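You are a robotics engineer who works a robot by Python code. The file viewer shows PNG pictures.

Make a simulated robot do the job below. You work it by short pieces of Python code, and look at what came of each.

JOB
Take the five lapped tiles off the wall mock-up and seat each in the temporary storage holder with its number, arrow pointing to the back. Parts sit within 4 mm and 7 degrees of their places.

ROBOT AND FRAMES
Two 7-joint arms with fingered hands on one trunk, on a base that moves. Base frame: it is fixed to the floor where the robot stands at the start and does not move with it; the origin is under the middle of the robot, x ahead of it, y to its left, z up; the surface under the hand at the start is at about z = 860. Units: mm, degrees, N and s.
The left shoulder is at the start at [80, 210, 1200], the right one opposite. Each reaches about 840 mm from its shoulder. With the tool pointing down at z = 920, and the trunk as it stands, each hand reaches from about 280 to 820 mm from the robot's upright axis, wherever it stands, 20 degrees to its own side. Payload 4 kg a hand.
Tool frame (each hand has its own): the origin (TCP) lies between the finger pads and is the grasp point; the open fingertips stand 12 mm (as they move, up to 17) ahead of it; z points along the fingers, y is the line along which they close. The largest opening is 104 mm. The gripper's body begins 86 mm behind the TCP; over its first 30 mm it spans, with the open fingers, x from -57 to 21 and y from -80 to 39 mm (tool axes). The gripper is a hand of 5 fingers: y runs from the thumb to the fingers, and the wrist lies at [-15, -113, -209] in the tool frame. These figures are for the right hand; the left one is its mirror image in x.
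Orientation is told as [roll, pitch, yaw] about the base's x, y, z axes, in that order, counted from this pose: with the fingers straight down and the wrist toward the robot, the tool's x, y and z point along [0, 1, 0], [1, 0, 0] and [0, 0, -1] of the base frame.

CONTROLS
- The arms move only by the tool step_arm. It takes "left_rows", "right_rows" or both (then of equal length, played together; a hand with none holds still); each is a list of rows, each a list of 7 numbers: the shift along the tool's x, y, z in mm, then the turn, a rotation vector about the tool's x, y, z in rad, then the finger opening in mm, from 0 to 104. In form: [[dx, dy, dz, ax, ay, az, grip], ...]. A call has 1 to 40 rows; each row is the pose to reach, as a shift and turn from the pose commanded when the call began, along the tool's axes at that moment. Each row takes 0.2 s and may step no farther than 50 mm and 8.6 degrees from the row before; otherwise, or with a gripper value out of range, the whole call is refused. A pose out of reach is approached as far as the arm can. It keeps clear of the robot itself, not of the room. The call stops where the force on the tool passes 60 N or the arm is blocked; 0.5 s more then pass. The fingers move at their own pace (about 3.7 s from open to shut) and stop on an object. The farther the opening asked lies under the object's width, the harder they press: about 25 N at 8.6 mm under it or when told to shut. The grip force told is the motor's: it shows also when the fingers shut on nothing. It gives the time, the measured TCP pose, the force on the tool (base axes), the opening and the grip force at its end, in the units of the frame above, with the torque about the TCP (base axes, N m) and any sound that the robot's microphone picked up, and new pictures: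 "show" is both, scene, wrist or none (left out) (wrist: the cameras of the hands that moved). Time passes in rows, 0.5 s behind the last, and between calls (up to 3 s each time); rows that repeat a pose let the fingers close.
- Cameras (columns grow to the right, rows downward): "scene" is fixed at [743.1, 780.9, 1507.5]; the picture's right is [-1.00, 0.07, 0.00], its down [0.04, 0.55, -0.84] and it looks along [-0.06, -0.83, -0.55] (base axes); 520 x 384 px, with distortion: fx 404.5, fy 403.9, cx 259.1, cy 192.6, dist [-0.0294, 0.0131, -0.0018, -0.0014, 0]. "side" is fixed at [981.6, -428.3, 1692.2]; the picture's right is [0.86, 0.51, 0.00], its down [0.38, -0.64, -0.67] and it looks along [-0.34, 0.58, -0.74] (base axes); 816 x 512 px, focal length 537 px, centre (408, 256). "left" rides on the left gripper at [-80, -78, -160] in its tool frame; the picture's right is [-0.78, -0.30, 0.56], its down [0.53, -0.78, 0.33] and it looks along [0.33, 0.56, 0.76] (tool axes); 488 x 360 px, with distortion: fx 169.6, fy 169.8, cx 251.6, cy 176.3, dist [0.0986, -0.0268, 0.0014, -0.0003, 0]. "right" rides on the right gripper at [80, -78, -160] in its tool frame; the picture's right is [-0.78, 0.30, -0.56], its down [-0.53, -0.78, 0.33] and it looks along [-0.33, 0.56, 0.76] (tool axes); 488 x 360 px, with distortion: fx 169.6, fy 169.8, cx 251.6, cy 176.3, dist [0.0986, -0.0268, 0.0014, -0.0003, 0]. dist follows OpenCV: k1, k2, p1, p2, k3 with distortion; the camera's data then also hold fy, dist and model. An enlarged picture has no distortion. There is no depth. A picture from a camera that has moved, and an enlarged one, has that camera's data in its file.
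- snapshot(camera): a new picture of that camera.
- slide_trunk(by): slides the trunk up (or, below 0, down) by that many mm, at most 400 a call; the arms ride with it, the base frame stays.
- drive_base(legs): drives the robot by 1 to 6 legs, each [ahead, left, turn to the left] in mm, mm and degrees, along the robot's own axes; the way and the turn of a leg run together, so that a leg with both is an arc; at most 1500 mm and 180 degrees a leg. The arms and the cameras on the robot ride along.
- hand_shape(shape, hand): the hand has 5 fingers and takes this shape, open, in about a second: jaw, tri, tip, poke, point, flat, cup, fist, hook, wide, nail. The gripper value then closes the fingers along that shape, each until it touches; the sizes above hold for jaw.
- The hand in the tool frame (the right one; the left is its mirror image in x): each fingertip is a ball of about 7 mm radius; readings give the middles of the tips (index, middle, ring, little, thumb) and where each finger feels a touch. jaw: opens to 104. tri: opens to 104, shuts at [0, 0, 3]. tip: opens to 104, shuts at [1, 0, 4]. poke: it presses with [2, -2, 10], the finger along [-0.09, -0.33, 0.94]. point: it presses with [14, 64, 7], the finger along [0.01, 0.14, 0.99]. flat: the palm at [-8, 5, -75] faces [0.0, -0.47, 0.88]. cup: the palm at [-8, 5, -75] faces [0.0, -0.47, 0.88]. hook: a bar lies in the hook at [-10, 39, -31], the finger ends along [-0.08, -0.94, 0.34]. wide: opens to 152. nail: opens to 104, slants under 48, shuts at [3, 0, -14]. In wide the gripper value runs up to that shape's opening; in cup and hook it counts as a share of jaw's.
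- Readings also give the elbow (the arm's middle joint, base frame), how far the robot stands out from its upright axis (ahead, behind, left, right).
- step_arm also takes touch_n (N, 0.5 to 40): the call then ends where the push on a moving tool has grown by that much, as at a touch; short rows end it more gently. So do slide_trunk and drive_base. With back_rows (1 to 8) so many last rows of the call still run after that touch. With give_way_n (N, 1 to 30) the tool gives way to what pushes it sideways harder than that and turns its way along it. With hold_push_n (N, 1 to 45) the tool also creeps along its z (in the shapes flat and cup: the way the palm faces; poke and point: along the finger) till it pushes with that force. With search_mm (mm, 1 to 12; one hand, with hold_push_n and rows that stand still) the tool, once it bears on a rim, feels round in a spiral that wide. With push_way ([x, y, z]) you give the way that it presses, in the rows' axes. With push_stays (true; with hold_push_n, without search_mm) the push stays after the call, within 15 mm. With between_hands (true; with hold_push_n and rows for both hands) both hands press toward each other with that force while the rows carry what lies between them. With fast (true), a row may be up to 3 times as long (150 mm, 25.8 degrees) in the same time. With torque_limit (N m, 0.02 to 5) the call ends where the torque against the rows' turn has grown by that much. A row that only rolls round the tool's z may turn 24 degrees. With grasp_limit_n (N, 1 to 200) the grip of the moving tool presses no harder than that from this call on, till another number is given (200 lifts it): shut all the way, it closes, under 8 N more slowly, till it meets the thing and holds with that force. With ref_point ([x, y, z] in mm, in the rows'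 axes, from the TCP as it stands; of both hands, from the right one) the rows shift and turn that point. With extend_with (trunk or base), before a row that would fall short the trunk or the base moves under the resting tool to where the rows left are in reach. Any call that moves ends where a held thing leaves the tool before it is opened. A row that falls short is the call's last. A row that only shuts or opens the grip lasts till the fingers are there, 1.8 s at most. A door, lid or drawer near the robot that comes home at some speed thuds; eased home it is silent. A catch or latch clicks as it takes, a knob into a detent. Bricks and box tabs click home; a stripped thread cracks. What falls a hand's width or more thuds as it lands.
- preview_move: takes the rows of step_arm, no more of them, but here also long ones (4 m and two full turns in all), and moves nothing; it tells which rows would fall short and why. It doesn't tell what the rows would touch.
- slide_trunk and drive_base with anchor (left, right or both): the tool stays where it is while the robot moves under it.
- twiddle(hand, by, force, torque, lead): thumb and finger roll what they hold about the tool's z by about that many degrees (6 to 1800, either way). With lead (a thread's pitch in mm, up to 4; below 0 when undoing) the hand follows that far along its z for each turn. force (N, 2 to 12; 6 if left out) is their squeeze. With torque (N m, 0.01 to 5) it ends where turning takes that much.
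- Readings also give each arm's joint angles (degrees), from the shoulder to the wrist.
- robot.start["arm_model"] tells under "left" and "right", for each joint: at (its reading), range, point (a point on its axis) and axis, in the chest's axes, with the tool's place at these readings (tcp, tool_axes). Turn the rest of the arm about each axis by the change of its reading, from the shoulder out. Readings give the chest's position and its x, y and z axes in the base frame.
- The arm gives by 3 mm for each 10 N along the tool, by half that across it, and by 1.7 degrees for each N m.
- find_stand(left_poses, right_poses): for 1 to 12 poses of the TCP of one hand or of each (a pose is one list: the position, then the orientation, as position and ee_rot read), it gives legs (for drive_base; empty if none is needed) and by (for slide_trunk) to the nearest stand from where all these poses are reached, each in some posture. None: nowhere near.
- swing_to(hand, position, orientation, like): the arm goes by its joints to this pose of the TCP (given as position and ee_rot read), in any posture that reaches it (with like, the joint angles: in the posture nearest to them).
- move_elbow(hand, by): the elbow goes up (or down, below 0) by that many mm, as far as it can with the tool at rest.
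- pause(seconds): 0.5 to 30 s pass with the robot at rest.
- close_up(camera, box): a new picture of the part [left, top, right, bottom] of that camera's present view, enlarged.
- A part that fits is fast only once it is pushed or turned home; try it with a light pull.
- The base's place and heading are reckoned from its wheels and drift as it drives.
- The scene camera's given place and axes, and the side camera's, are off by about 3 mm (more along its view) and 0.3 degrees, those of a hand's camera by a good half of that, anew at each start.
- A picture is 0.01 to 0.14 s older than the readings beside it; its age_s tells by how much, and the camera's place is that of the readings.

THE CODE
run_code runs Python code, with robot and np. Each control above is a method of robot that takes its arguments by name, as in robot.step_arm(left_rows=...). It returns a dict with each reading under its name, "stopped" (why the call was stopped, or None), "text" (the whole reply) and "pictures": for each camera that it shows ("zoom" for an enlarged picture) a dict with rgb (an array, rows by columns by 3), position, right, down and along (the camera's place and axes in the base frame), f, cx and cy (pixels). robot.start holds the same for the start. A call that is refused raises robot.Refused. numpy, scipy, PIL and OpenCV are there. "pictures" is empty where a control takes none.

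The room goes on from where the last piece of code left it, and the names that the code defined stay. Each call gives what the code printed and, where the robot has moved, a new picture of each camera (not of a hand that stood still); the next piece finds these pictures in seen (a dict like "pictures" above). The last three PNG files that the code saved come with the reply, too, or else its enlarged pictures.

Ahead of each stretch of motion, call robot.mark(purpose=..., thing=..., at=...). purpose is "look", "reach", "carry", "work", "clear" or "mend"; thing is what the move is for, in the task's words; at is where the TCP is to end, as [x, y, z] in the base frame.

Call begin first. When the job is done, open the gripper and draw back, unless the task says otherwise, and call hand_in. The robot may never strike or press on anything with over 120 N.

Request:
begin()

```text
The code runs in /workdir/runs/start0.
time_s: 0.0
left_position: [523.5, 311.2, 1226.2]
left_ee_rot: [0.1, 0.2, 0.0]
left_wrist_force: [0.4, 0.8, 0.6]
left_torque: [0.01, 0.02, 0.02]
left_opening: 103.9
left_gripper_force: 0.1
left_shape: jaw
left_fingertips: [[-6.0, 58.0, 3.3], [10.7, 59.2, 4.5], [28.2, 60.6, 0.1], [42.9, 56.7, -19.4], [0.2, -59.1, 1.8]]
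left_joint angles: [43.3, 88.7, -29.6, 84.0, 56.0, -115.5, 17.6]
left_elbow: [290.6, 424.5, 1177.5]
right_position: [493.9, -233.4, 1161.3]
right_ee_rot: [0.0, 0.2, 0.1]
right_wrist_force: [-0.9, 0.0, 0.2]
right_torque: [-0.02, 0.04, -0.01]
right_opening: 103.9
right_gripper_force: 0.0
right_shape: jaw
right_fingertips: [[5.9, 57.3, 3.6], [-10.8, 58.7, 3.9], [-27.0, 59.8, 0.7], [-43.1, 57.5, -18.5], [0.0, -58.4, 2.6]]
right_joint angles: [41.0, 80.2, -38.3, 102.4, 56.1, -115.5, 34.3]
right_elbow: [289.7, -410.9, 1133.7]
trunk travel left (down, up): [-575.0, 265.0]
robot x, y, heading: [1.6, 1.8, 0.3]
stands out: [599.0, 270.0, 495.0, 488.0]
chest position: [3.4, 1.0, 1200.5]
chest axes: [[1.0, 0.0, -0.0029], [0.0, 1.0, -0.0002], [0.0029, 0.0002, 1.0]]
at 0 s; pictures: scene, right, left, side
```

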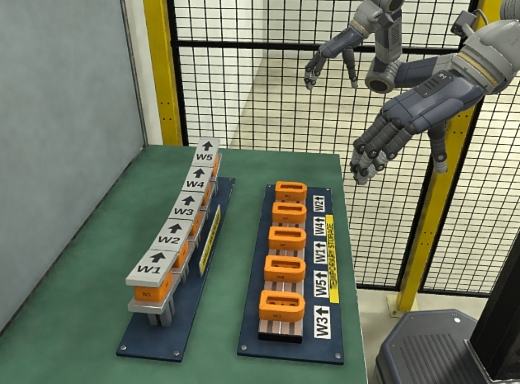

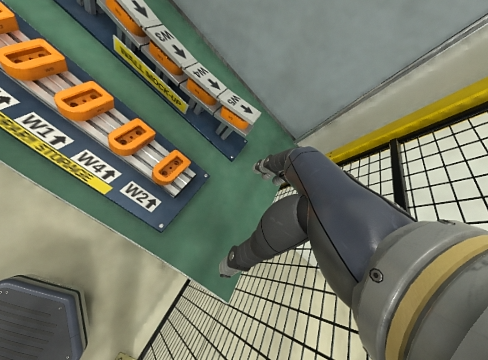

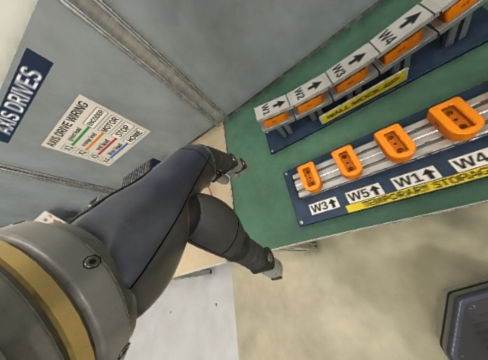

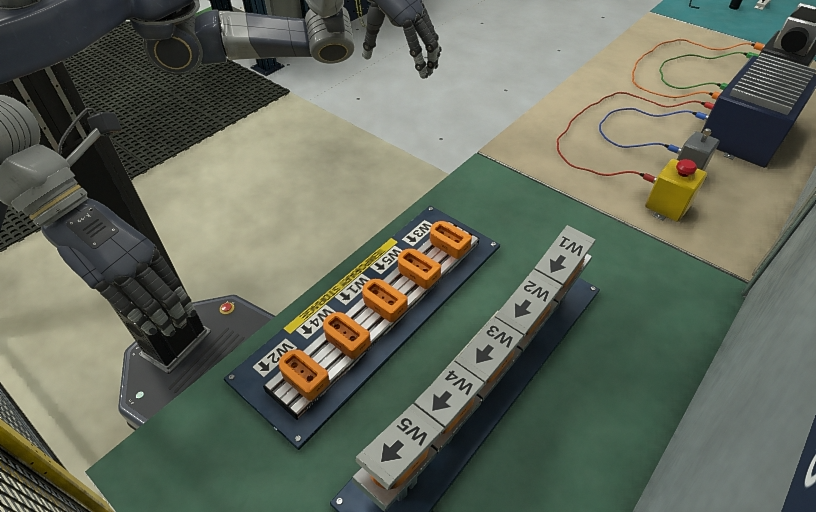

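```python
import cv2, os, json
from PIL import Image
print(robot.start.keys())
for k,p in robot.start['pictures'].items():
    print(k, {kk:(vv if kk!='rgb' else vv.shape) for kk,vv in p.items()})
print(robot.start['arm_model'])
Z={}
def cu(name,cam,box):
    r=robot.close_up(camera=cam,box=box)
    p=r['pictures']['zoom']; Z[name]=p
    Image.fromarray(p['rgb']).save(name+'.png')
    print(name,{kk:(vv if kk!='rgb' else vv.shape) for kk,vv in p.items()})
    return p
cu('s_wall','side',[330,210,630,512])
cu('s_stor','side',[215,190,515,460])
cu('c_all','scene',[100,120,360,380])
```

```text
dict_keys(['stopped', 'text', 'time_s', 'left_position', 'left_ee_rot', 'left_wrist_force', 'left_torque', 'left_opening', 'left_gripper_force', 'left_shape', 'left_fingertips', 'left_joint angles', 'left_elbow', 'right_position', 'right_ee_rot', 'right_wrist_force', 'right_torque', 'right_opening', 'right_gripper_force', 'right_shape', 'right_fingertips', 'right_joint angles', 'right_elbow', 'trunk travel left (down, up)', 'robot x, y, heading', 'stands out', 'chest position', 'chest axes', 'pictures', 'arm_model'])
scene {'position': array([ 743.1,  780.9, 1507.5]), 'right': array([-0.9978,  0.0664,  0.    ]), 'down': array([ 0.0364,  0.5478, -0.8358]), 'along': array([-0.0555, -0.834 , -0.549 ]), 'f': 404.5, 'cx': 259.1, 'cy': 192.6, 'fy': 403.9, 'dist': array([-0.0294,  0.0131, -0.0018, -0.0014,  0.    ]), 'model': 'radial', 'age_s': 0.04, 'rgb': (384, 520, 3)}
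right {'position': array([ 417.1, -152.8, 1322.6]), 'right': array([ 0.2973, -0.7761,  0.5561]), 'down': array([-0.7778, -0.5346, -0.3303]), 'along': array([ 0.5536, -0.3344, -0.7626]), 'f': 169.6, 'cx': 251.6, 'cy': 176.3, 'fy': 169.8, 'dist': array([ 0.0986, -0.0268,  0.0014, -0.0003,  0.    ]), 'model': 'radial', 'age_s': 0.018, 'rgb': (360, 488, 3)}
left {'position': array([ 444.4,  231.3, 1385.4]), 'right': array([-0.2979, -0.7755, -0.5566]), 'down': array([-0.7777,  0.5353, -0.3297]), 'along': array([ 0.5537,  0.3346, -0.7625]), 'f': 169.6, 'cx': 251.6, 'cy': 176.3, 'fy': 169.8, 'dist': array([ 0.0986, -0.0268,  0.0014, -0.0003,  0.    ]), 'model': 'radial', 'age_s': 0.028, 'rgb': (360, 488, 3)}
side {'position': array([ 981.6, -428.3, 1692.2]), 'right': array([0.8627, 0.5058, 0.    ]), 'down': array([ 0.3758, -0.6411, -0.6692]), 'along': array([-0.3384,  0.5773, -0.7431]), 'f': 537.0, 'cx': 408.0, 'cy': 256.0, 'age_s': 0.031, 'rgb': (512, 816, 3)}
{'left': {'at': [43.26, 88.68, -29.65, 84.05, 56.05, -115.45, 17.65], 'range': [[-107.0, 107.0], [-66.0, 124.0], [-147.0, 147.0], [2.0, 147.0], [-164.0, 164.0], [-115.0, 115.0], [-172.0, 172.0]], 'point': [[76.4, 209.8, 70.4], [76.6, 209.8, 0.4], [142.1, 271.5, -1.5], [288.0, 422.3, -23.3], [315.0, 381.6, 61.8], [401.7, 325.8, 237.8], [444.0, 325.8, 182.1]], 'axis': [[-0.0029, -0.0002, 1.0], [0.6853, -0.7283, 0.0018], [-0.7281, -0.6851, 0.0209], [0.5887, -0.6407, -0.493], [-0.4248, 0.2737, -0.8629], [-0.2417, -0.9529, -0.1833], [-0.6052, 0.0004, 0.7961]], 'slides': [False, False, False, False, False, False, False], 'tcp': [516.0, 310.7, 29.1], 'tool_axes': [[0.0004, 1.0, -0.0002], [1.0, -0.0004, 0.0043], [0.0043, -0.0002, -1.0]]}, 'right': {'at': [41.01, 80.2, -38.29, 102.37, 56.08, -115.45, 34.33], 'range': [[-107.0, 107.0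], [-66.0, 124.0], [-147.0, 147.0], [2.0, 147.0], [-164.0, 164.0], [-115.0, 115.0], [-172.0, 172.0]], 'point': [[76.4, -210.2, 70.3], [76.6, -210.2, 0.3], [143.5, -268.4, -14.9], [289.7, -411.8, -65.7], [305.1, -351.9, 10.4], [373.2, -248.0, 172.2], [415.5, -248.0, 116.4]], 'axis': [[0.0029, 0.0002, -1.0], [-0.6562, -0.7546, -0.002], [0.744, -0.6466, -0.1683], [-0.4372, -0.6616, 0.6092], [0.3341, 0.5094, 0.793], [0.4489, -0.8258, 0.3413], [0.6047, -0.0005, -0.7964]], 'slides': [False, False, False, False, False, False, False], 'tcp': [487.5, -233.1, -36.6], 'tool_axes': [[0.0003, 1.0, -0.0004], [1.0, -0.0003, 0.0037], [0.0037, -0.0004, -1.0]]}}
s_wall {'position': array([ 981.6, -428.3, 1692.2]), 'right': array([0.8627, 0.5058, 0.    ]), 'down': array([ 0.3758, -0.6411, -0.6692]), 'along': array([-0.3384,  0.5773, -0.7431]), 'f': 910.5, 'cx': 285.9, 'cy': 78.0, 'age_s': 0.031, 'rgb': (512, 816, 3)}
s_stor {'position': array([ 981.6, -428.3, 1692.2]), 'right': array([0.8627, 0.5058, 0.    ]), 'down': array([ 0.3758, -0.6411, -0.6692]), 'along': array([-0.3384,  0.5773, -0.7431]), 'f': 1018.4, 'cx': 489.5, 'cy': 125.2, 'age_s': 0.031, 'rgb': (512, 816, 3)}
c_all {'position': array([ 743.1,  780.9, 1507.5]), 'right': array([-0.9978,  0.0664,  0.    ]), 'down': array([ 0.0364,  0.5478, -0.8358]), 'along': array([-0.0555, -0.834 , -0.549 ]), 'f': 593.3, 'cx': 302.8, 'cy': 106.8, 'age_s': 0.04, 'rgb': (385, 520, 3)}
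at 0 s; pictures: s_wall.png, s_stor.png, c_all.png
```

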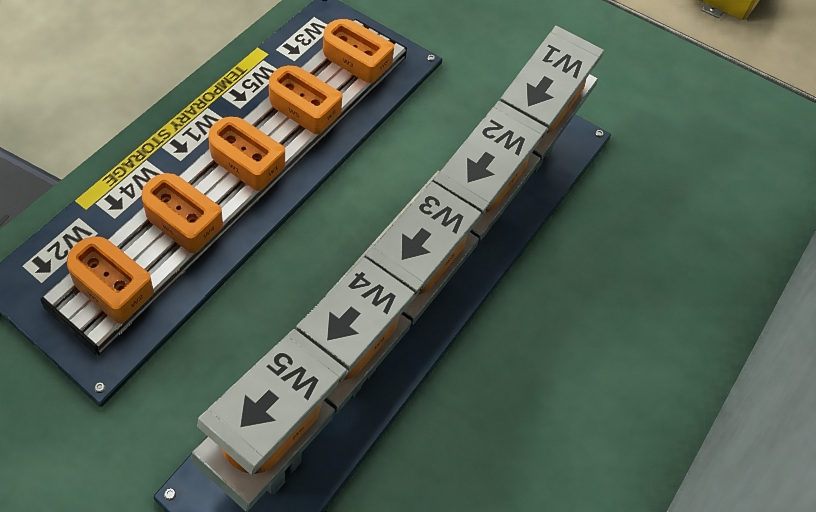

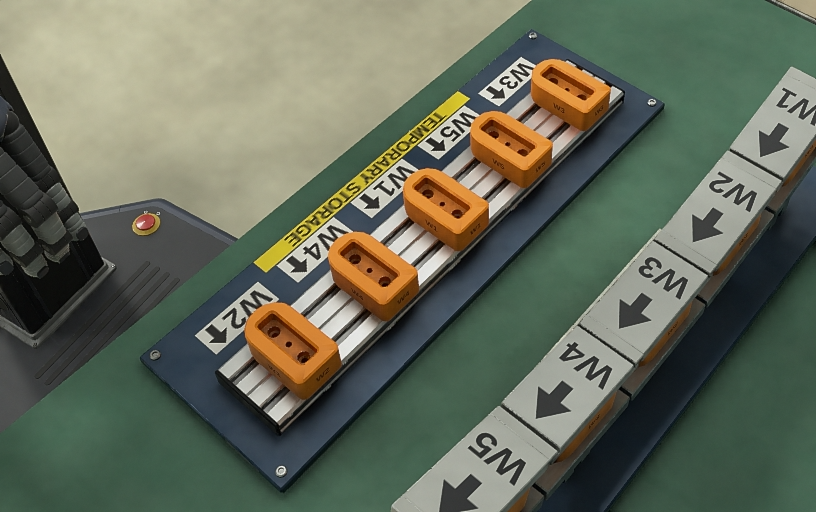

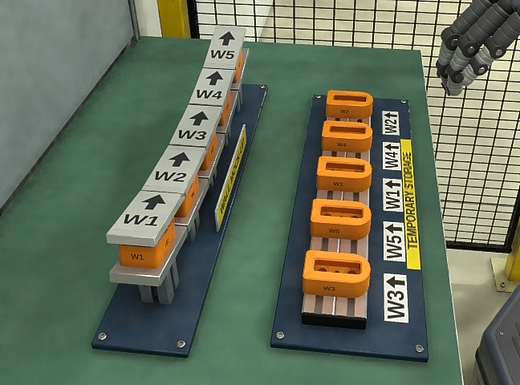

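```python
cu('s_w12','side',[490,215,626,335])
cu('s_w34','side',[410,305,546,425])
cu('s_w5','side',[340,395,476,512])
```

```text
s_w12 {'position': array([ 981.6, -428.3, 1692.2]), 'right': array([0.8627, 0.5058, 0.    ]), 'down': array([ 0.3758, -0.6411, -0.6692]), 'along': array([-0.3384,  0.5773, -0.7431]), 'f': 2291.4, 'cx': -232.0, 'cy': 174.9, 'age_s': 0.031, 'rgb': (512, 816, 3)}
s_w34 {'position': array([ 981.6, -428.3, 1692.2]), 'right': array([0.8627, 0.5058, 0.    ]), 'down': array([ 0.3758, -0.6411, -0.6692]), 'along': array([-0.3384,  0.5773, -0.7431]), 'f': 2291.4, 'cx': 109.3, 'cy': -209.1, 'age_s': 0.031, 'rgb': (512, 816, 3)}
s_w5 {'position': array([ 981.6, -428.3, 1692.2]), 'right': array([0.8627, 0.5058, 0.    ]), 'down': array([ 0.3758, -0.6411, -0.6692]), 'along': array([-0.3384,  0.5773, -0.7431]), 'f': 2350.1, 'cx': 408.0, 'cy': -608.3, 'age_s': 0.031, 'rgb': (512, 816, 3)}
at 0 s; pictures: s_w12.png, s_w34.png, s_w5.png
```

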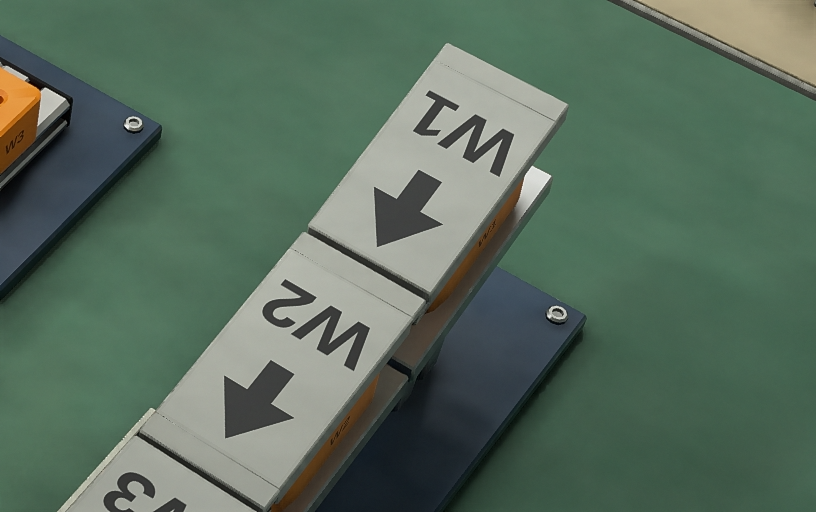

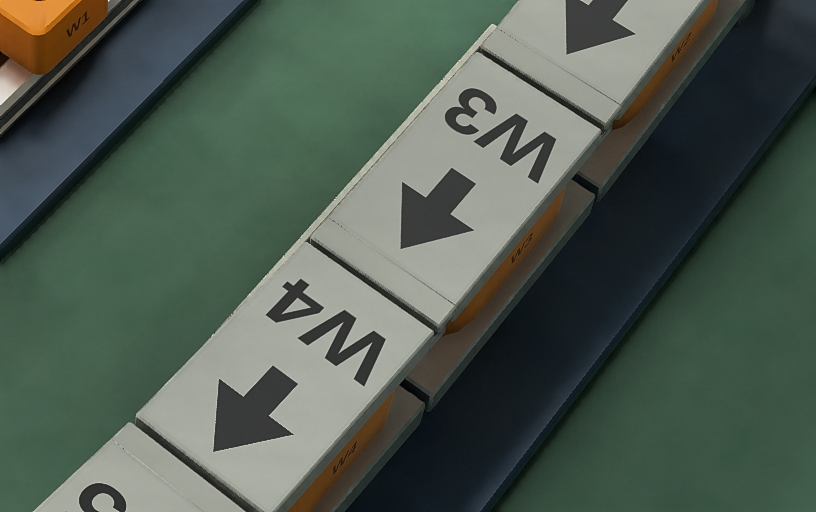

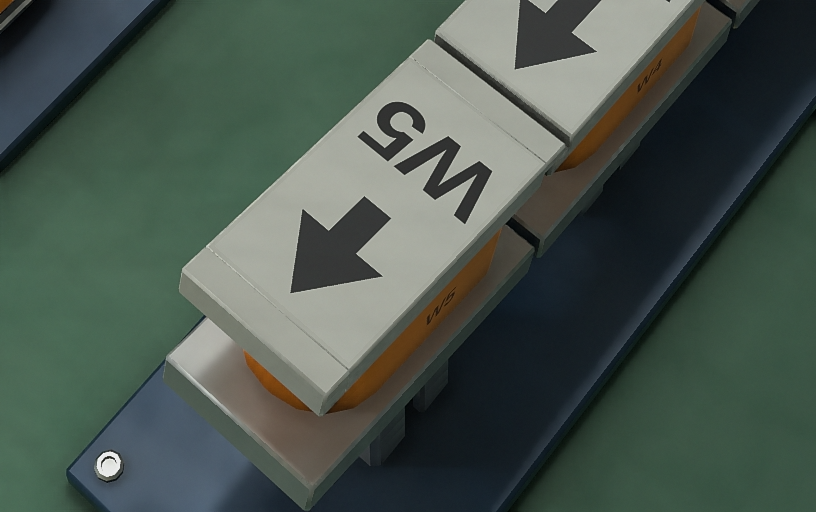

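```python
cu('l_w','left',[245,0,445,150])
cu('r_w','right',[90,0,290,150])
cu('c_w1','scene',[115,215,235,335])
```

```text
l_w {'position': array([ 444.4,  231.3, 1385.4]), 'right': array([-0.2979, -0.7755, -0.5566]), 'down': array([-0.7777,  0.5353, -0.3297]), 'along': array([ 0.5537,  0.3346, -0.7625]), 'f': 433.7, 'cx': 22.6, 'cy': 422.6, 'age_s': 0.028, 'rgb': (360, 488, 3)}
r_w {'position': array([ 417.1, -152.8, 1322.6]), 'right': array([ 0.2973, -0.7761,  0.5561]), 'down': array([-0.7778, -0.5346, -0.3303]), 'along': array([ 0.5536, -0.3344, -0.7626]), 'f': 435.2, 'cx': 389.9, 'cy': 423.4, 'age_s': 0.018, 'rgb': (360, 488, 3)}
c_w1 {'position': array([ 743.1,  780.9, 1507.5]), 'right': array([-0.9978,  0.0664,  0.    ]), 'down': array([ 0.0364,  0.5478, -0.8358]), 'along': array([-0.0555, -0.834 , -0.549 ]), 'f': 1283.6, 'cx': 528.2, 'cy': -71.3, 'age_s': 0.04, 'rgb': (385, 520, 3)}
at 0 s; pictures: l_w.png, r_w.png, c_w1.png
```

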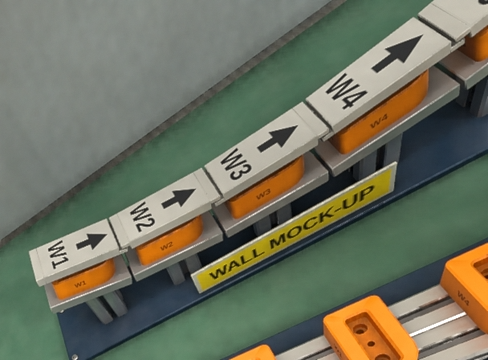

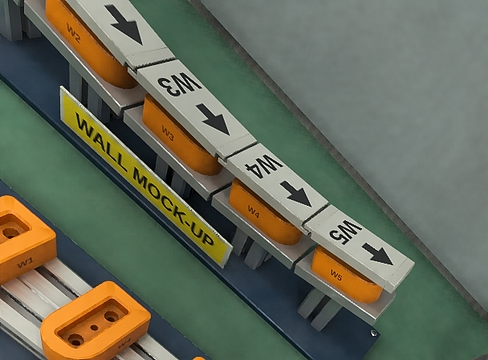

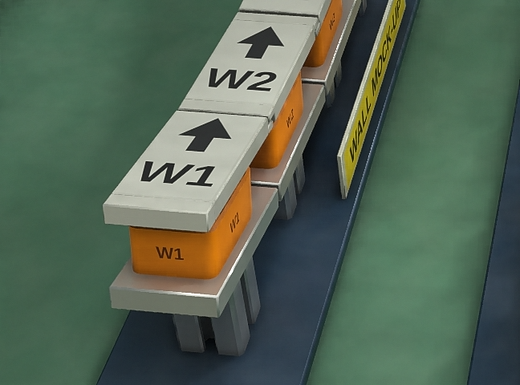

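```python
def cuq(name,cam,box):
    r=robot.close_up(camera=cam,box=box)
    p=r['pictures']['zoom']; Z[name]=p
    return p
def mont(names,fn,scale=1,cols=2):
    ims=[Z[n]['rgb'] for n in names]
    ims=[cv2.resize(i,None,fx=scale,fy=scale,interpolation=cv2.INTER_CUBIC) for i in ims]
    h=max(i.shape[0] for i in ims); w=max(i.shape[1] for i in ims)
    rows=(len(ims)+cols-1)//cols
    out=np.zeros((rows*h,cols*w,3),np.uint8)
    for k,i in enumerate(ims):
        out[(k//cols)*h:(k//cols)*h+i.shape[0],(k%cols)*w:(k%cols)*w+i.shape[1]]=i
    Image.fromarray(out).save(fn)
cuq('lj12','left',[270,85,314,118]);cuq('lj23','left',[308,65,352,98]);cuq('lj34','left',[352,35,400,70]);cuq('lj45','left',[408,0,456,35])
mont(['lj12','lj23','lj34','lj45'],'lj.png',1.3)
cuq('rj23','right',[125,15,173,50]);cuq('rj34','right',[165,50,213,85]);cuq('rj45','right',[200,75,248,110]);cuq('rj5','right',[215,90,275,135])
mont(['rj23','rj34','rj45','rj5'],'rj.png',1.3)
```

```text
at 0 s; pictures: lj.png, rj.png
```

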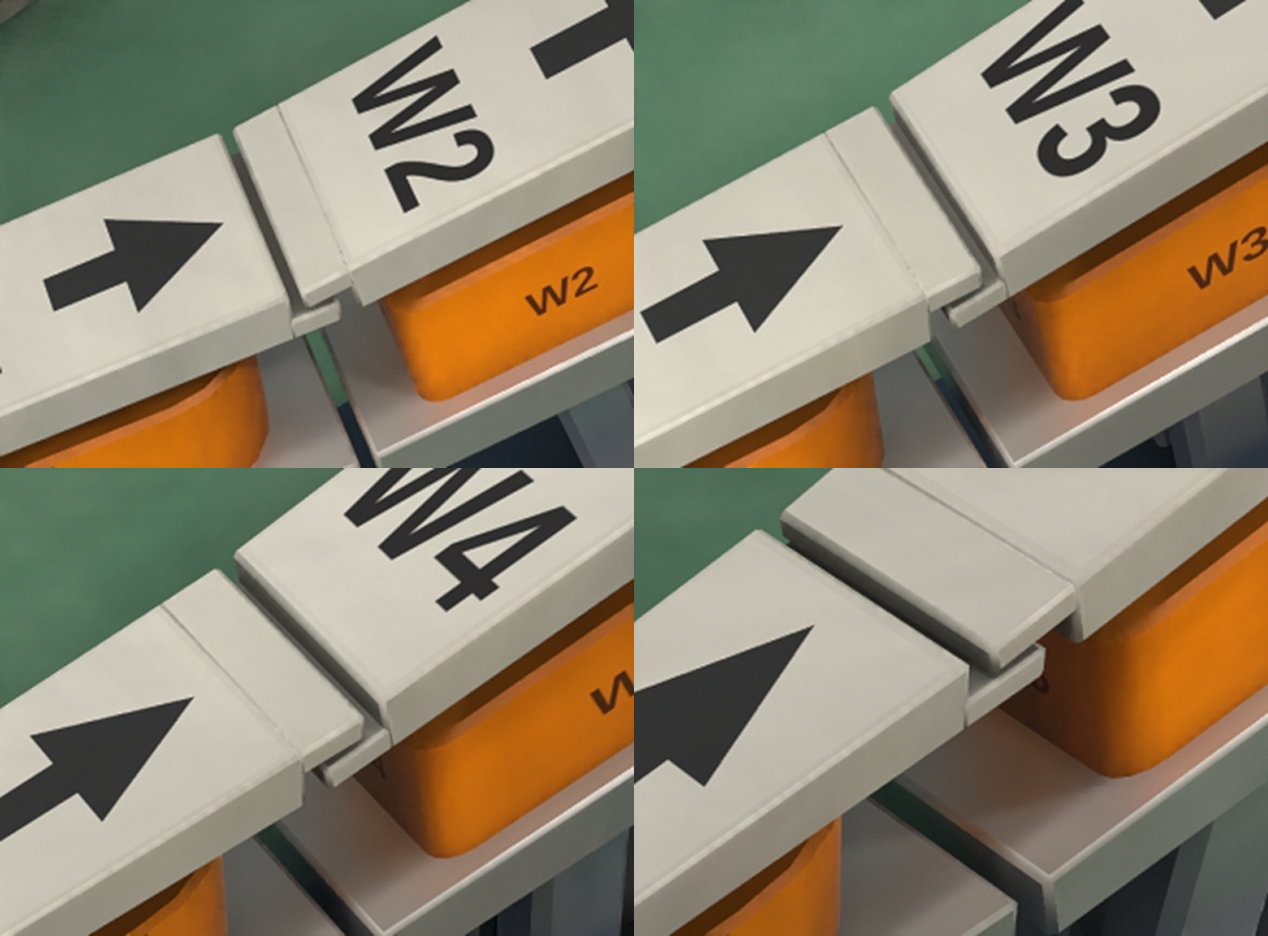

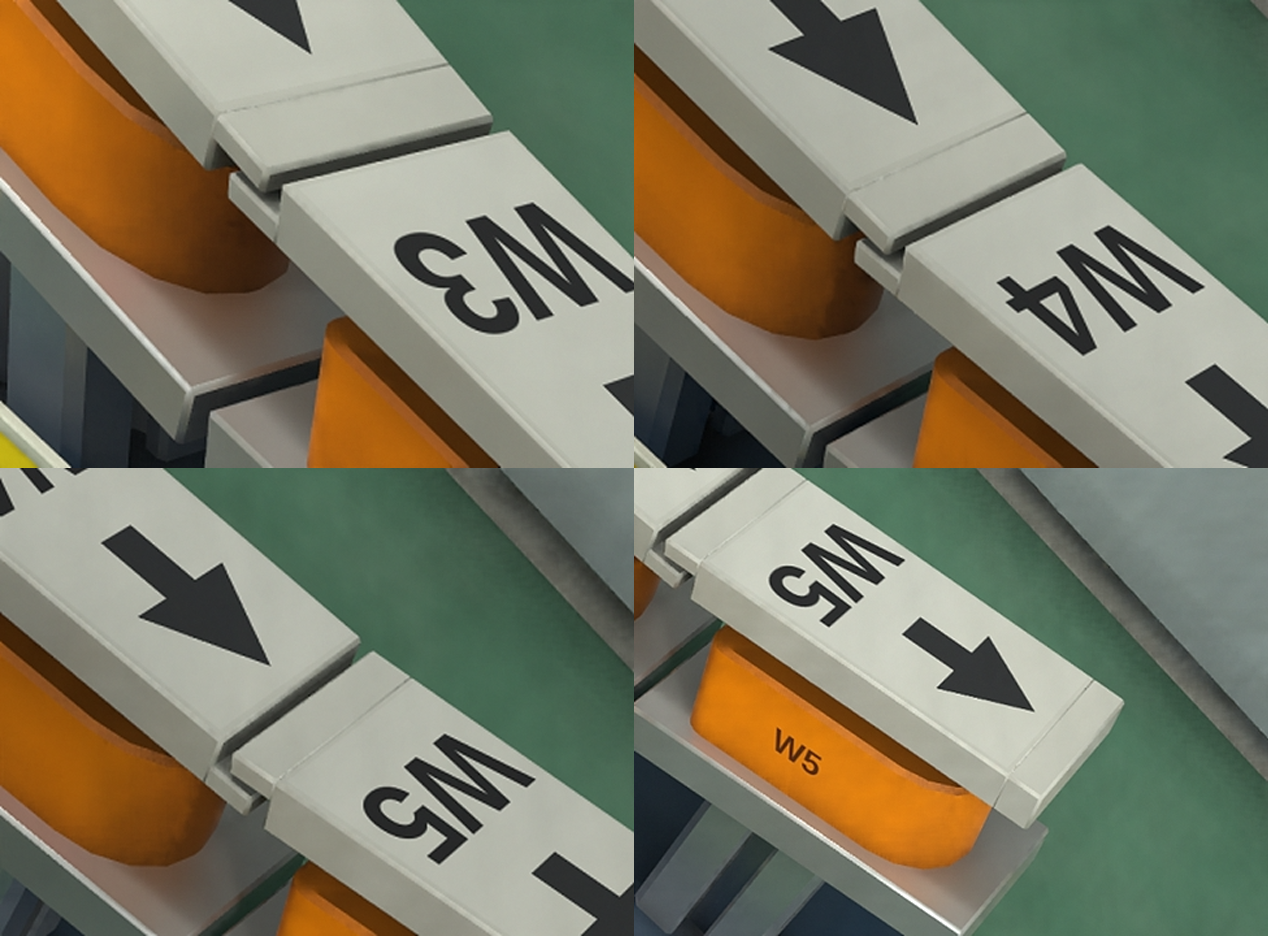

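```python
cu('s_h2','side',[250,330,386,415])
cu('l_h4','left',[415,88,488,148])
cu('r_h4','right',[100,105,200,190])
```

```text
s_h2 {'position': array([ 981.6, -428.3, 1692.2]), 'right': array([0.8627, 0.5058, 0.    ]), 'down': array([ 0.3758, -0.6411, -0.6692]), 'along': array([-0.3384,  0.5773, -0.7431]), 'f': 3222.2, 'cx': 948.0, 'cy': -443.0, 'age_s': 0.031, 'rgb': (512, 816, 3)}
l_h4 {'position': array([ 444.4,  231.3, 1385.4]), 'right': array([-0.2979, -0.7755, -0.5566]), 'down': array([-0.7777,  0.5353, -0.3297]), 'along': array([ 0.5537,  0.3346, -0.7625]), 'f': 1085.3, 'cx': -939.3, 'cy': 528.0, 'age_s': 0.028, 'rgb': (360, 488, 3)}
r_h4 {'position': array([ 417.1, -152.8, 1322.6]), 'right': array([ 0.2973, -0.7761,  0.5561]), 'down': array([-0.7778, -0.5346, -0.3303]), 'along': array([ 0.5536, -0.3344, -0.7626]), 'f': 732.8, 'cx': 662.4, 'cy': 300.9, 'age_s': 0.018, 'rgb': (360, 488, 3)}
at 0 s; pictures: s_h2.png, l_h4.png, r_h4.png
```

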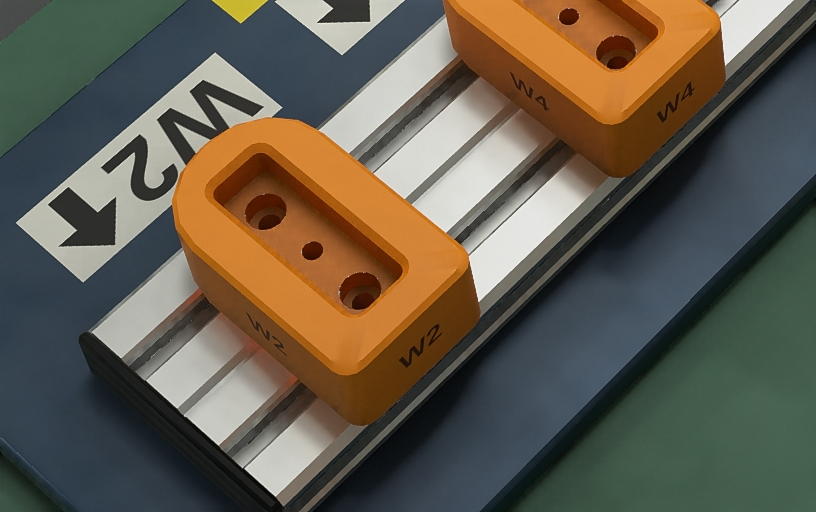

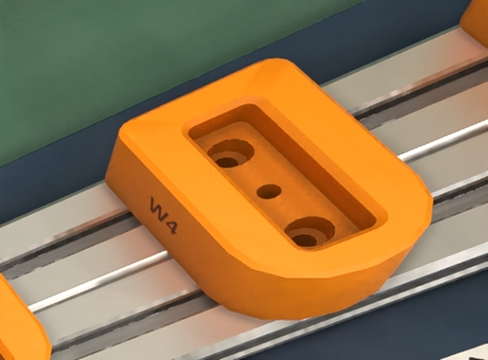

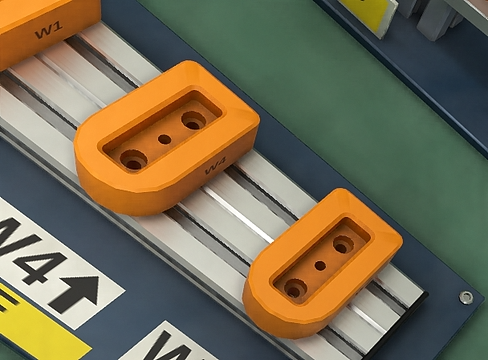

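```python
from scipy.spatial.transform import Rotation as Rot
from scipy.optimize import least_squares
np.set_printoptions(precision=2,suppress=True,linewidth=160)
def camR(p):
    R=np.array([p['right'],p['down'],p['along']]).T
    u,s,vt=np.linalg.svd(R); return u@vt
def ray(p,uv):
    if 'dist' in p:
        K=np.array([[p['f'],0,p['cx']],[0,p['fy'],p['cy']],[0,0,1]])
        x=cv2.undistortPointsIter(np.array([[uv]],float),K,np.array(p['dist']),None,None,(3,100,1e-9))[0,0]
    else:
        x=[(uv[0]-p['cx'])/p['f'],(uv[1]-p['cy'])/p['f']]
    d=camR(p)@np.array([x[0],x[1],1]); return np.array(p['position'],float),d/np.linalg.norm(d)
def proj(p,X):
    X=np.atleast_2d(np.array(X,float)); c=(X-p['position'])@camR(p)
    x=c[:,0]/c[:,2]; y=c[:,1]/c[:,2]
    if 'dist' in p:
        k1,k2,p1,p2,k3=p['dist']; r2=x*x+y*y; s=1+k1*r2+k2*r2*r2+k3*r2**3
        x,y=x*s+2*p1*x*y+p2*(r2+2*x*x), y*s+p1*(r2+2*y*y)+2*p2*x*y
    return np.stack([p['f']*x+p['cx'],p.get('fy',p['f'])*y+p['cy']],1)
def tri(obs):
    A=np.zeros((3,3));b=np.zeros(3);rs=[]
    for p,uv in obs:
        if isinstance(p,str): p=Z[p]
        o,d=ray(p,uv); M=np.eye(3)-np.outer(d,d); A+=M;b+=M@o; rs.append((o,M))
    X=np.linalg.solve(A,b)
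    return X,np.array([np.linalg.norm(M@(X-o)) for o,M in rs])
P0=robot.start['pictures']
tips={1:[('s_w12',(378,247)),('c_w1',(218,117)),('l_w',(106,235))],
2:[('s_w12',(226,438)),('c_w1',(271,25)),('l_w',(196,189)),('r_w',(141,46))],
3:[('s_w34',(401,249)),('c_all',(201,110)),('l_w',(296,126)),('r_w',(229,136))],
4:[('s_w34',(214,451)),('c_all',(217,70)),('l_w',(422,35)),('r_w',(311,207))],
5:[('s_w5',(291,293)),('c_all',(229,31)),('r_w',(393,266))]}
for k,o in tips.items(): print(k,*tri(o))
print('h2',*tri([('s_h2',(312.5,250.5)),('r_h4',(320.5,265.5))]))
print('h4',*tri([('s_h2',(568.5,16.5)),('r_h4',(165,139.5)),('l_h4',(269,191.5))]))
print('screw',*tri([('s_stor',(281,471)),('r_h4',(466,297)),('c_all',(318,97))]))
```

```text
1 [889.99 202.67 997.97] [3.85 4.64 4.18]
2 [871.96  95.17 982.32] [3.28 5.03 4.25 1.98]
3 [854.85 -11.53 981.13] [2.27 5.31 5.14 2.09]
4 [ 835.68 -117.58  993.35] [3.42 5.83 4.47 1.38]
5 [ 817.19 -222.78 1018.67] [4.58 4.18 1.26]
h2 [ 603.68 -129.66  908.87] [1.2 1.2]
h4 [619.64 -30.04 905.97] [1.3  2.37 1.81]
screw [ 651.15 -212.86  874.71] [3.8  1.32 4.55]
at 0 s; pictures: none, as the robot has not moved
```

```python
def zoom_at(cam,P,X,half=None,mag=6):
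    p=P[cam]; h,w=p['rgb'].shape[:2]
    uv=proj(p,X)[0]
    bw,bh=w/mag,h/mag
    l=np.clip(uv[0]-bw/2,0,w-bw); t=np.clip(uv[1]-bh/2,0,h-bh)
    r=robot.close_up(camera=cam,box=[int(round(l)),int(round(t)),int(round(l+bw)),int(round(t+bh))])
    return r['pictures']['zoom']
def onplane(p,uv,z):
    o,d=ray(p,uv); return o+d*(z-o[2])/d[2]
from scipy.ndimage import map_coordinates, gaussian_filter
def refine_poly(g,poly,w=4):
    n=len(poly); lines=[]
    for i in range(n):
        a,b=poly[i],poly[(i+1)%n]; L=np.linalg.norm(b-a); t=(b-a)/L; nn=np.array([-t[1],t[0]])
        pts=[]
        for s in np.linspace(0.25,0.75,max(5,int(L/2))):
            c=a+(b-a)*s; ds=np.arange(-w,w+.01,0.25)
            v=map_coordinates(g,[c[1]+ds*nn[1],c[0]+ds*nn[0]],order=1,mode='nearest')
            gr=np.abs(np.gradient(v)); gr=np.maximum(gr-0.5*gr.max(),0)
            if gr.sum()>0: pts.append(c+nn*(gr*ds).sum()/gr.sum())
        pts=np.array(pts); m=pts.mean(0); u,s,vt=np.linalg.svd(pts-m); nn=vt[1]
        lines.append((nn,nn@m))
    out=[]
    for i in range(n):
        (n1,d1),(n2,d2)=lines[i-1],lines[i]
        out.append(np.linalg.solve([n1,n2],[d1,d2]))
    return np.array(out)
def find_arrow(p,X):
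    g=cv2.cvtColor(p['rgb'],cv2.COLOR_RGB2GRAY).astype(float); g=gaussian_filter(g,0.7)
    uv=proj(p,X)[0]
    m=(g<105).astype(np.uint8)
    cs,_=cv2.findContours(m,cv2.RETR_LIST,cv2.CHAIN_APPROX_NONE)
    best=None
    for c in cs:
        A=cv2.contourArea(c)
        if A<150 or A>40000: continue
        x,y,w,h=cv2.boundingRect(c)
        if x<2 or y<2 or x+w>g.shape[1]-2 or y+h>g.shape[0]-2: continue
        sol=A/cv2.contourArea(cv2.convexHull(c))
        if not 0.68<sol<0.86: continue
        for e in [0.02,0.015,0.025,0.01,0.03]:
            ap=cv2.approxPolyDP(c,e*cv2.arcLength(c,True),True)[:,0].astype(float)
            if len(ap)==7: break
        else: continue
        if cv2.contourArea(ap.astype(np.float32),True)<0: ap=ap[::-1]
        e1=ap-np.roll(ap,1,0); e2=np.roll(ap,-1,0)-ap
        cr=e1[:,0]*e2[:,1]-e1[:,1]*e2[:,0]
        cc=np.where(cr<0)[0]
        if len(cc)!=2: continue
        tip=[i for i in range(7) if (i+2)%7 in cc and (i-2)%7 in cc]
        if not tip: continue
        ap=np.roll(ap,-tip[0],0)
        d=np.linalg.norm(ap.mean(0)-uv)
        if best is None or d<best[0]: best=(d,ap)
    if best is None: return None
    dist=np.linalg.norm(np.array(X)-p['position'])
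    if best[0]*dist/p['f']>40: return None
    return refine_poly(g,refine_poly(g,best[1]),3)
u0=np.array([-0.17,-0.985,0])
guess={'T%d'%k:tri(o)[0]-u0*18 for k,o in tips.items()}
for n,uv in {'L2':(216,335),'L4':(299,266),'L1':(372,202),'L5':(438,146),'L3':(498,93)}.items(): guess[n]=onplane(Z['s_stor'],uv,870)
AR={};ARP={}
for cam in ['side','scene','left','right']:
    for n,X in guess.items():
        uv=proj(P0[cam],X)[0]; h,w=P0[cam]['rgb'].shape[:2]
        if not(0<uv[0]<w and 0<uv[1]<h): continue
        p=zoom_at(cam,P0,X); a=find_arrow(p,X)
        ARP[(cam,n)]=p
        if a is not None: AR[(cam,n)]=(p,a)
        print(cam,n,a is not None,end='; ')
print()
for n in guess:
    o=[AR[k] for k in AR if k[1]==n]
    if len(o)>1: print(n,*tri([(p,a[0]) for p,a in o]))
```

```text
side T1 True; side T2 True; side T3 True; side T4 True; side T5 True; side L2 True; side L4 True; side L1 True; side L5 True; side L3 True; scene T1 True; scene T2 True; scene T3 True; scene T4 True; scene T5 True; scene L2 False; scene L4 True; scene L1 True; scene L5 True; scene L3 True; left T1 True; left T2 True; left T3 True; left T4 True; left L1 True; left L5 True; left L3 True; right T2 True; right T3 True; right T4 True; right T5 True; right L2 True; right L4 True; right L1 True; right L5 False; 
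T1 [889.96 201.77 997.92] [3.18 3.72 3.07]
T2 [872.39  94.84 982.51] [2.55 4.33 4.05 2.18]
T3 [853.97 -11.92 981.06] [2.82 4.67 3.91 1.89]
T4 [ 835.58 -117.89  992.96] [3.2  5.06 3.74 1.32]
T5 [ 817.27 -222.58 1019.13] [4.26 4.11 0.83]
L2 [ 535.27 -142.38  871.29] [1.02 1.02]
L4 [549.47 -44.2  873.24] [3.5  4.87 2.15]
L1 [566.04  55.37 871.55] [2.83 4.84 2.97 3.32]
L5 [581.98 155.38 872.25] [3.56 3.69 1.85]
L3 [598.83 253.97 872.4 ] [3.42 3.25 1.93]
at 0 s; pictures: 054_zoom.png, 055_zoom.png, 056_zoom.png
```

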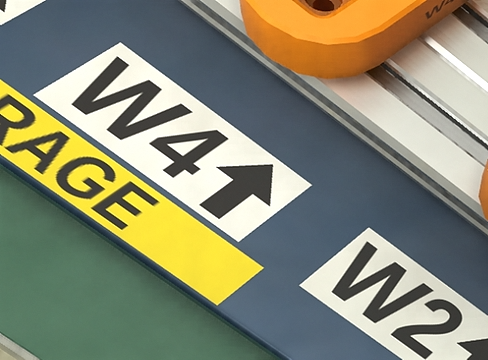

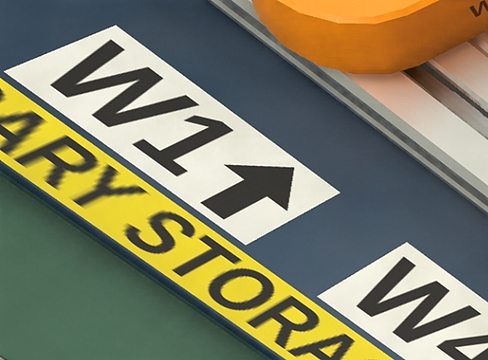

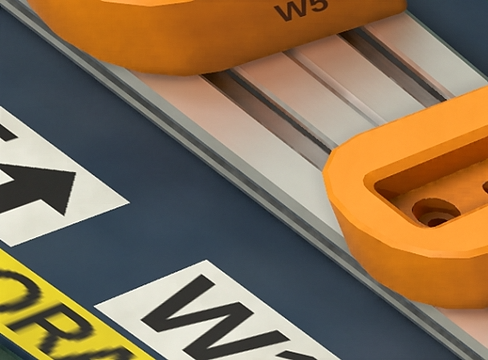

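```python
CAMS=['side','scene','left','right']
def corr(p,c):
    R=camR(p); q=dict(p); R2=R@Rot.from_rotvec(np.radians(c[:3])).as_matrix()
    q['position']=np.array(p['position'])+R@c[3:6]; q['right'],q['down'],q['along']=R2.T
    return q
SIG={'side':[.25,.25,.25,2.5,2.5,5],'scene':[.25,.25,.25,2.5,2.5,5],'left':[.18,.18,.18,1.5,1.5,2.5],'right':[.18,.18,.18,1.5,1.5,2.5]}
names=list(guess)
X0=np.array([[tri([(AR[k][0],AR[k][1][j]) for k in AR if k[1]==n])[0] for j in range(7)] for n in names])
def res(x):
    C={c:x[6*i:6*i+6] for i,c in enumerate(CAMS)}; X=x[24:].reshape(-1,7,3); r=[]
    for (c,n),(p,a) in AR.items():
        r.append(((proj(corr(p,C[c]),X[names.index(n)])-a)/0.6).ravel())
    for c in CAMS: r.append(C[c]/SIG[c])
    zz=X[5:,:,2].ravel(); r.append((zz-zz.mean())/0.1)
    return np.concatenate(r)
s=least_squares(res,np.r_[np.zeros(24),X0.ravel()],loss='soft_l1',max_nfev=30)
C={c:s.x[6*i:6*i+6] for i,c in enumerate(CAMS)}; XA=s.x[24:].reshape(-1,7,3)
print(C, np.sqrt(np.mean(s.fun[:len(AR)*14]**2))*0.6)
for n,X in zip(names,XA):
    tail=(X[3]+X[4])/2; d=X[0]-tail; w=X[1]-X[6]
    print(n,X[0],tail,'len',np.linalg.norm(d).round(2),'yaw',np.degrees(np.arctan2(d[1],d[0])).round(2),'slope',np.degrees(np.arcsin(d[2]/np.linalg.norm(d))).round(2),'w',w)
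```

```text
{'side': array([-0.14, -0.08, -0.01, -1.17, -4.02, -1.69]), 'scene': array([-0.09, -0.18, -0.22, -1.2 ,  1.16,  1.7 ]), 'left': array([ 0.18,  0.14, -0.09,  1.03, -0.74, -0.04]), 'right': array([-0.01, -0.07, -0.05,  0.32,  0.44, -3.87])} 0.12914380584902438
T1 [890.39 201.44 997.67] [ 896.92  239.4  1007.3 ] len 39.7 yaw -99.77 slope -14.05 w [-30.91   5.22   0.04]
T2 [872.44  95.57 982.87] [879.08 134.4  987.73] len 39.7 yaw -99.71 slope -7.04 w [-30.96   5.25   0.01]
T3 [854.29 -11.33 981.26] [861.    27.84 981.28] len 39.74 yaw -99.72 slope -0.03 w [-30.99   5.25   0.03]
T4 [ 836.24 -117.61  993.  ] [842.91 -78.76 988.17] len 39.72 yaw -99.74 slope 6.98 w [-30.98   5.29  -0.04]
T5 [ 818.6  -221.66 1017.67] [ 825.14 -183.67 1008.08] len 39.73 yaw -99.77 slope 13.96 w [-30.97   5.23   0.03]
L2 [ 532.5  -142.19  872.12] [ 507.45 -138.    872.12] len 25.39 yaw -9.5 slope 0.01 w [ -3.45 -21.34  -0.01]
L4 [549.24 -43.46 872.13] [524.25 -39.32 872.12] len 25.33 yaw -9.41 slope 0.03 w [ -3.54 -21.13  -0.01]
L1 [565.96  55.11 872.12] [540.94  59.32 872.12] len 25.37 yaw -9.54 slope -0.01 w [ -3.5  -20.99  -0.02]
L5 [582.62 153.89 872.14] [557.7  158.   872.11] len 25.26 yaw -9.36 slope 0.05 w [ -3.57 -21.1   -0.03]
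L3 [599.36 252.5  872.14] [574.44 256.63 872.13] len 25.25 yaw -9.41 slope 0.04 w [ -3.44 -20.99  -0.01]
at 0 s; pictures: none, as the robot has not moved
```

```python
YAW=-9.65
e1=np.array([np.cos(np.radians(YAW)),np.sin(np.radians(YAW)),0]); e2=np.array([-e1[1],e1[0],0]); e3=np.array([0,0,1.])
SL={1:-14,2:-7,3:0,4:7,5:14}
def tileR(k):
    a=np.radians(SL[k]); u=-e2*np.cos(a)+e3*np.sin(a); v=e1.copy(); return np.array([u,v,np.cross(u,v)]).T
def ortho(p,o,ex,ey,xr,yr,s=6,grid=10):
    xs=np.arange(xr[0],xr[1],1/s); ys=np.arange(yr[1],yr[0],-1/s)
    gx,gy=np.meshgrid(xs,ys); X=o+gx.reshape(-1,1)*ex+gy.reshape(-1,1)*ey
    uv=proj(p,X).astype(np.float32).reshape(gx.shape+(2,))
    im=cv2.remap(p['rgb'],uv[...,0],uv[...,1],cv2.INTER_CUBIC).copy()
    if grid:
        ov=im.copy()
        for x in range(int(np.ceil(xr[0]/grid))*grid,int(xr[1]),grid):
            c=int(round((x-xr[0])*s)); cv2.line(ov,(c,0),(c,im.shape[0]),(0,255,255) if x else (255,0,0),1); cv2.putText(im,str(x),(c+2,12),0,0.4,(255,255,0),1)
        for y in range(int(np.ceil(yr[0]/grid))*grid,int(yr[1]),grid):
            c=int(round((yr[1]-y)*s)); cv2.line(ov,(0,c),(im.shape[1],c),(0,255,255) if y else (255,0,0),1); cv2.putText(im,str(y),(2,c-2),0,0.4,(255,255,0),1)
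        im=cv2.addWeighted(im,0.7,ov,0.3,0)
    return im
def save(ims,fn,cols=2):
    h=max(i.shape[0] for i in ims); w=max(i.shape[1] for i in ims); rows=(len(ims)+cols-1)//cols
    out=np.zeros((rows*h,cols*w,3),np.uint8)
    for k,i in enumerate(ims): out[(k//cols)*h:(k//cols)*h+i.shape[0],(k%cols)*w:(k%cols)*w+i.shape[1]]=i
    Image.fromarray(out).save(fn)
TIP={k:XA[k-1][0] for k in SL}
TZ={}
ims=[]
for k in [1,2,3,4,5]:
    R=tileR(k); o=TIP[k]-R[:,0]*40
    for cam in CAMS:
        uv=proj(P0[cam],o)[0]; h,w=P0[cam]['rgb'].shape[:2]
        if 0<uv[0]<w and 0<uv[1]<h: TZ[(cam,k)]=zoom_at(cam,P0,o-R[:,2]*15,mag=4.2 if cam!='scene' else 5)
    ims.append(ortho(corr(TZ[('side',k)],C['side']),o,R[:,0],R[:,1],(-70,70),(-40,40),5))
R=tileR(2);ims.append(ortho(corr(TZ[('left',2)],C['left']),TIP[2]-R[:,0]*40,R[:,0],R[:,1],(-70,70),(-40,40),5))
save(ims,'ot.png')
```

```text
at 0 s; pictures: ot.png
```

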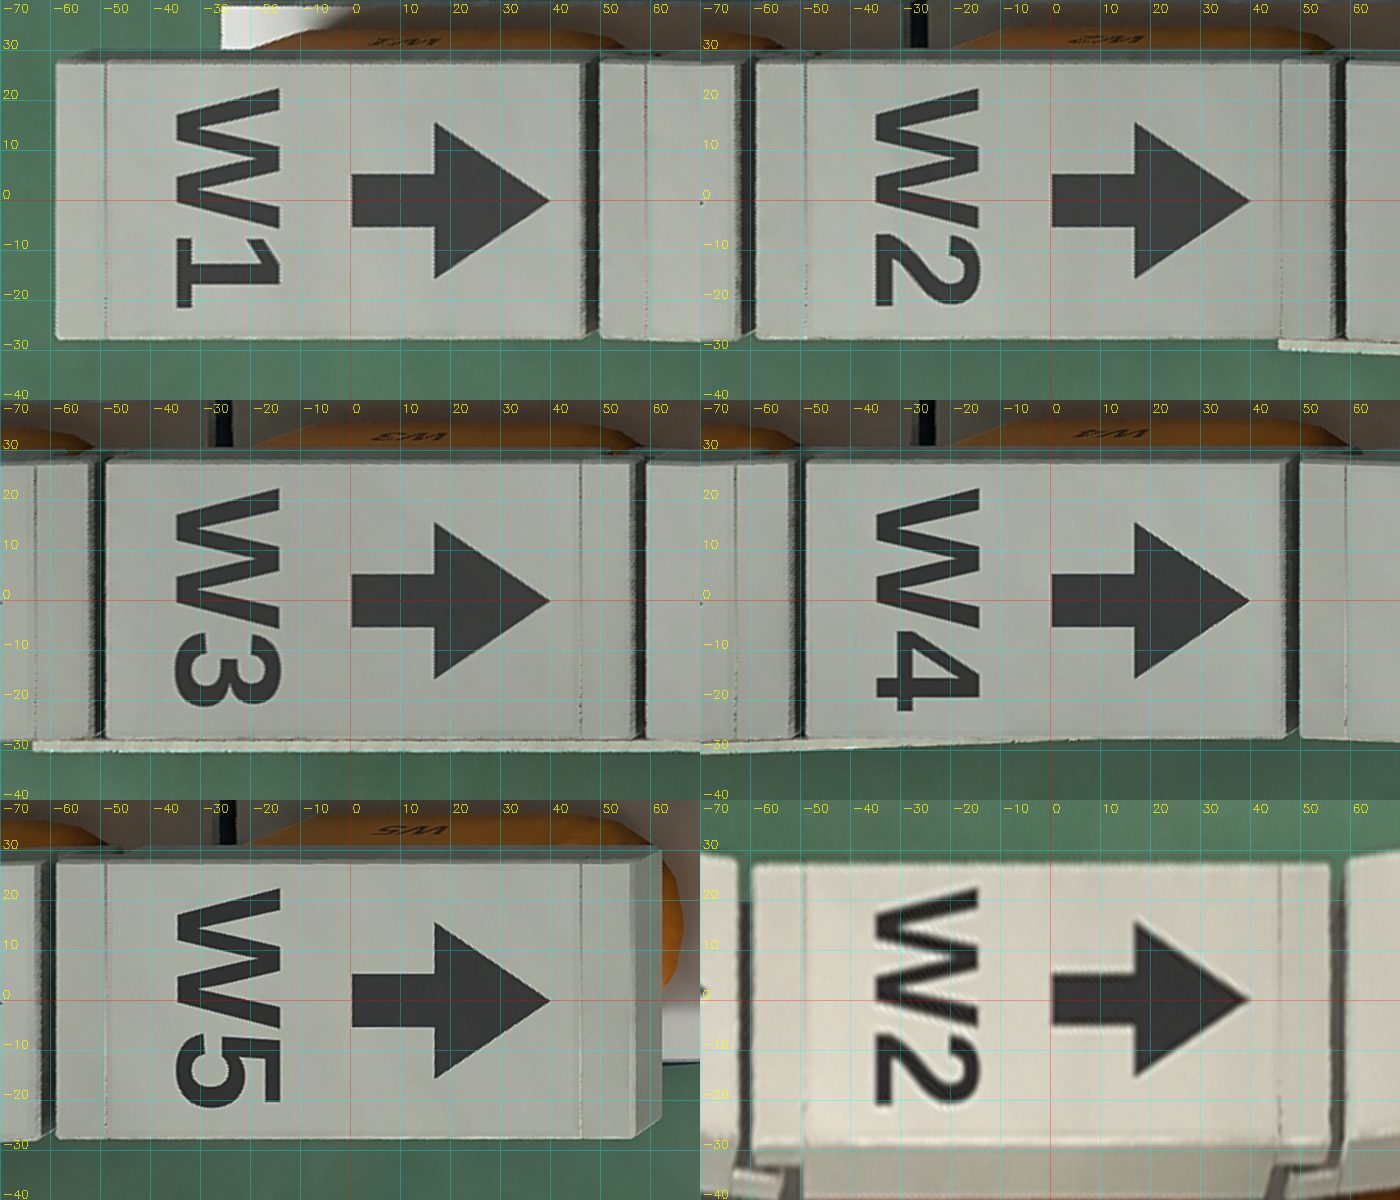

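```python
TC={k:TIP[k]-tileR(k)[:,0]*41.5 for k in SL}
print(TC)
def cz(n): 
    cam={'s':'side','c':'scene','l':'left','r':'right'}[n[0]]
    return corr(Z[n],C[cam])
h2,e=tri([(cz('s_h2'),(312.5,250.5)),(cz('r_h4'),(320.5,265.5))]);print(h2,e)
h4,e=tri([(cz('s_h2'),(568.5,16.5)),(cz('r_h4'),(165,139.5)),(cz('l_h4'),(269,191.5))]);print(h4,e)
ORD=[2,4,1,5,3]
HZ={};HC={}
def dark_center(p,X,rmm=3):
    g=p['rgb'][...,0].astype(float); uv=proj(p,X)[0]
    rp=rmm*p['f']/np.linalg.norm(X-p['position'])
    yy,xx=np.mgrid[:g.shape[0],:g.shape[1]]
    m=((xx-uv[0])**2+(yy-uv[1])**2<(2.2*rp)**2)
    th=(np.percentile(g[m],5)+np.percentile(g[m],55))/2
    n,lab,st,ce=cv2.connectedComponentsWithStats((m&(g<th)).astype(np.uint8))
    i=1+np.argmin(np.linalg.norm(ce[1:]-uv,axis=1)+1000*(st[1:,4]<10)); return ce[i]
for i,k in enumerate(ORD):
    X=h4+e2*100*(i-1); ob=[]
    for cam in CAMS:
        uv=proj(P0[cam],X)[0]; h,w=P0[cam]['rgb'].shape[:2]
        if 0<uv[0]<w and 0<uv[1]<h:
            HZ[(cam,k)]=zoom_at(cam,P0,X); p=corr(HZ[(cam,k)],C[cam])
            if cam!='scene': ob.append((p,dark_center(p,X)))
    HC[k],e=tri(ob); print(k,HC[k],e)
ims=[]
for cam in CAMS:
    ims.append(ortho(corr(HZ[(cam,4)],C[cam]),HC[4]+e3*14,e1,e2,(-55,55),(-35,35),6))
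save(ims,'oh.png')
ims=[]
for cam,k in [('left',3),('right',3),('left',4),('right',4)]:
    R=tileR(k);ims.append(ortho(corr(TZ[(cam,k)],C[cam]),TC[k]-R[:,1]*28,R[:,0],R[:,2],(-70,70),(-60,10),5))
for cam,k in [('left',3),('right',3),('left',4),('right',4)]:
    R=tileR(k);ims.append(ortho(corr(TZ[(cam,k)],C[cam]),TC[k]-R[:,1]*23,R[:,0],R[:,2],(-70,70),(-60,10),5))
save(ims,'os.png')
```

```text
{1: array([ 897.14,  241.14, 1007.71]), 2: array([879.34, 136.17, 987.93]), 3: array([861.25,  29.58, 981.26]), 4: array([843.14, -77.  , 987.94]), 5: array([ 825.35, -181.97, 1007.63])}
[ 601.11 -129.35  910.07] [0.19 0.19]
[617.73 -30.66 909.78] [0.15 0.22 0.17]
2 [ 601.01 -129.18  909.97] [0.03 0.03]
4 [617.6  -30.36 909.63] [0.03 0.16 0.18]
1 [634.46  68.15 909.93] [0.02 0.1  0.08]
5 [651.17 166.89 910.22] [0.23 0.18 0.31]
3 [667.93 265.57 910.14] [0.22 0.22]
at 0 s; pictures: oh.png, os.png
```

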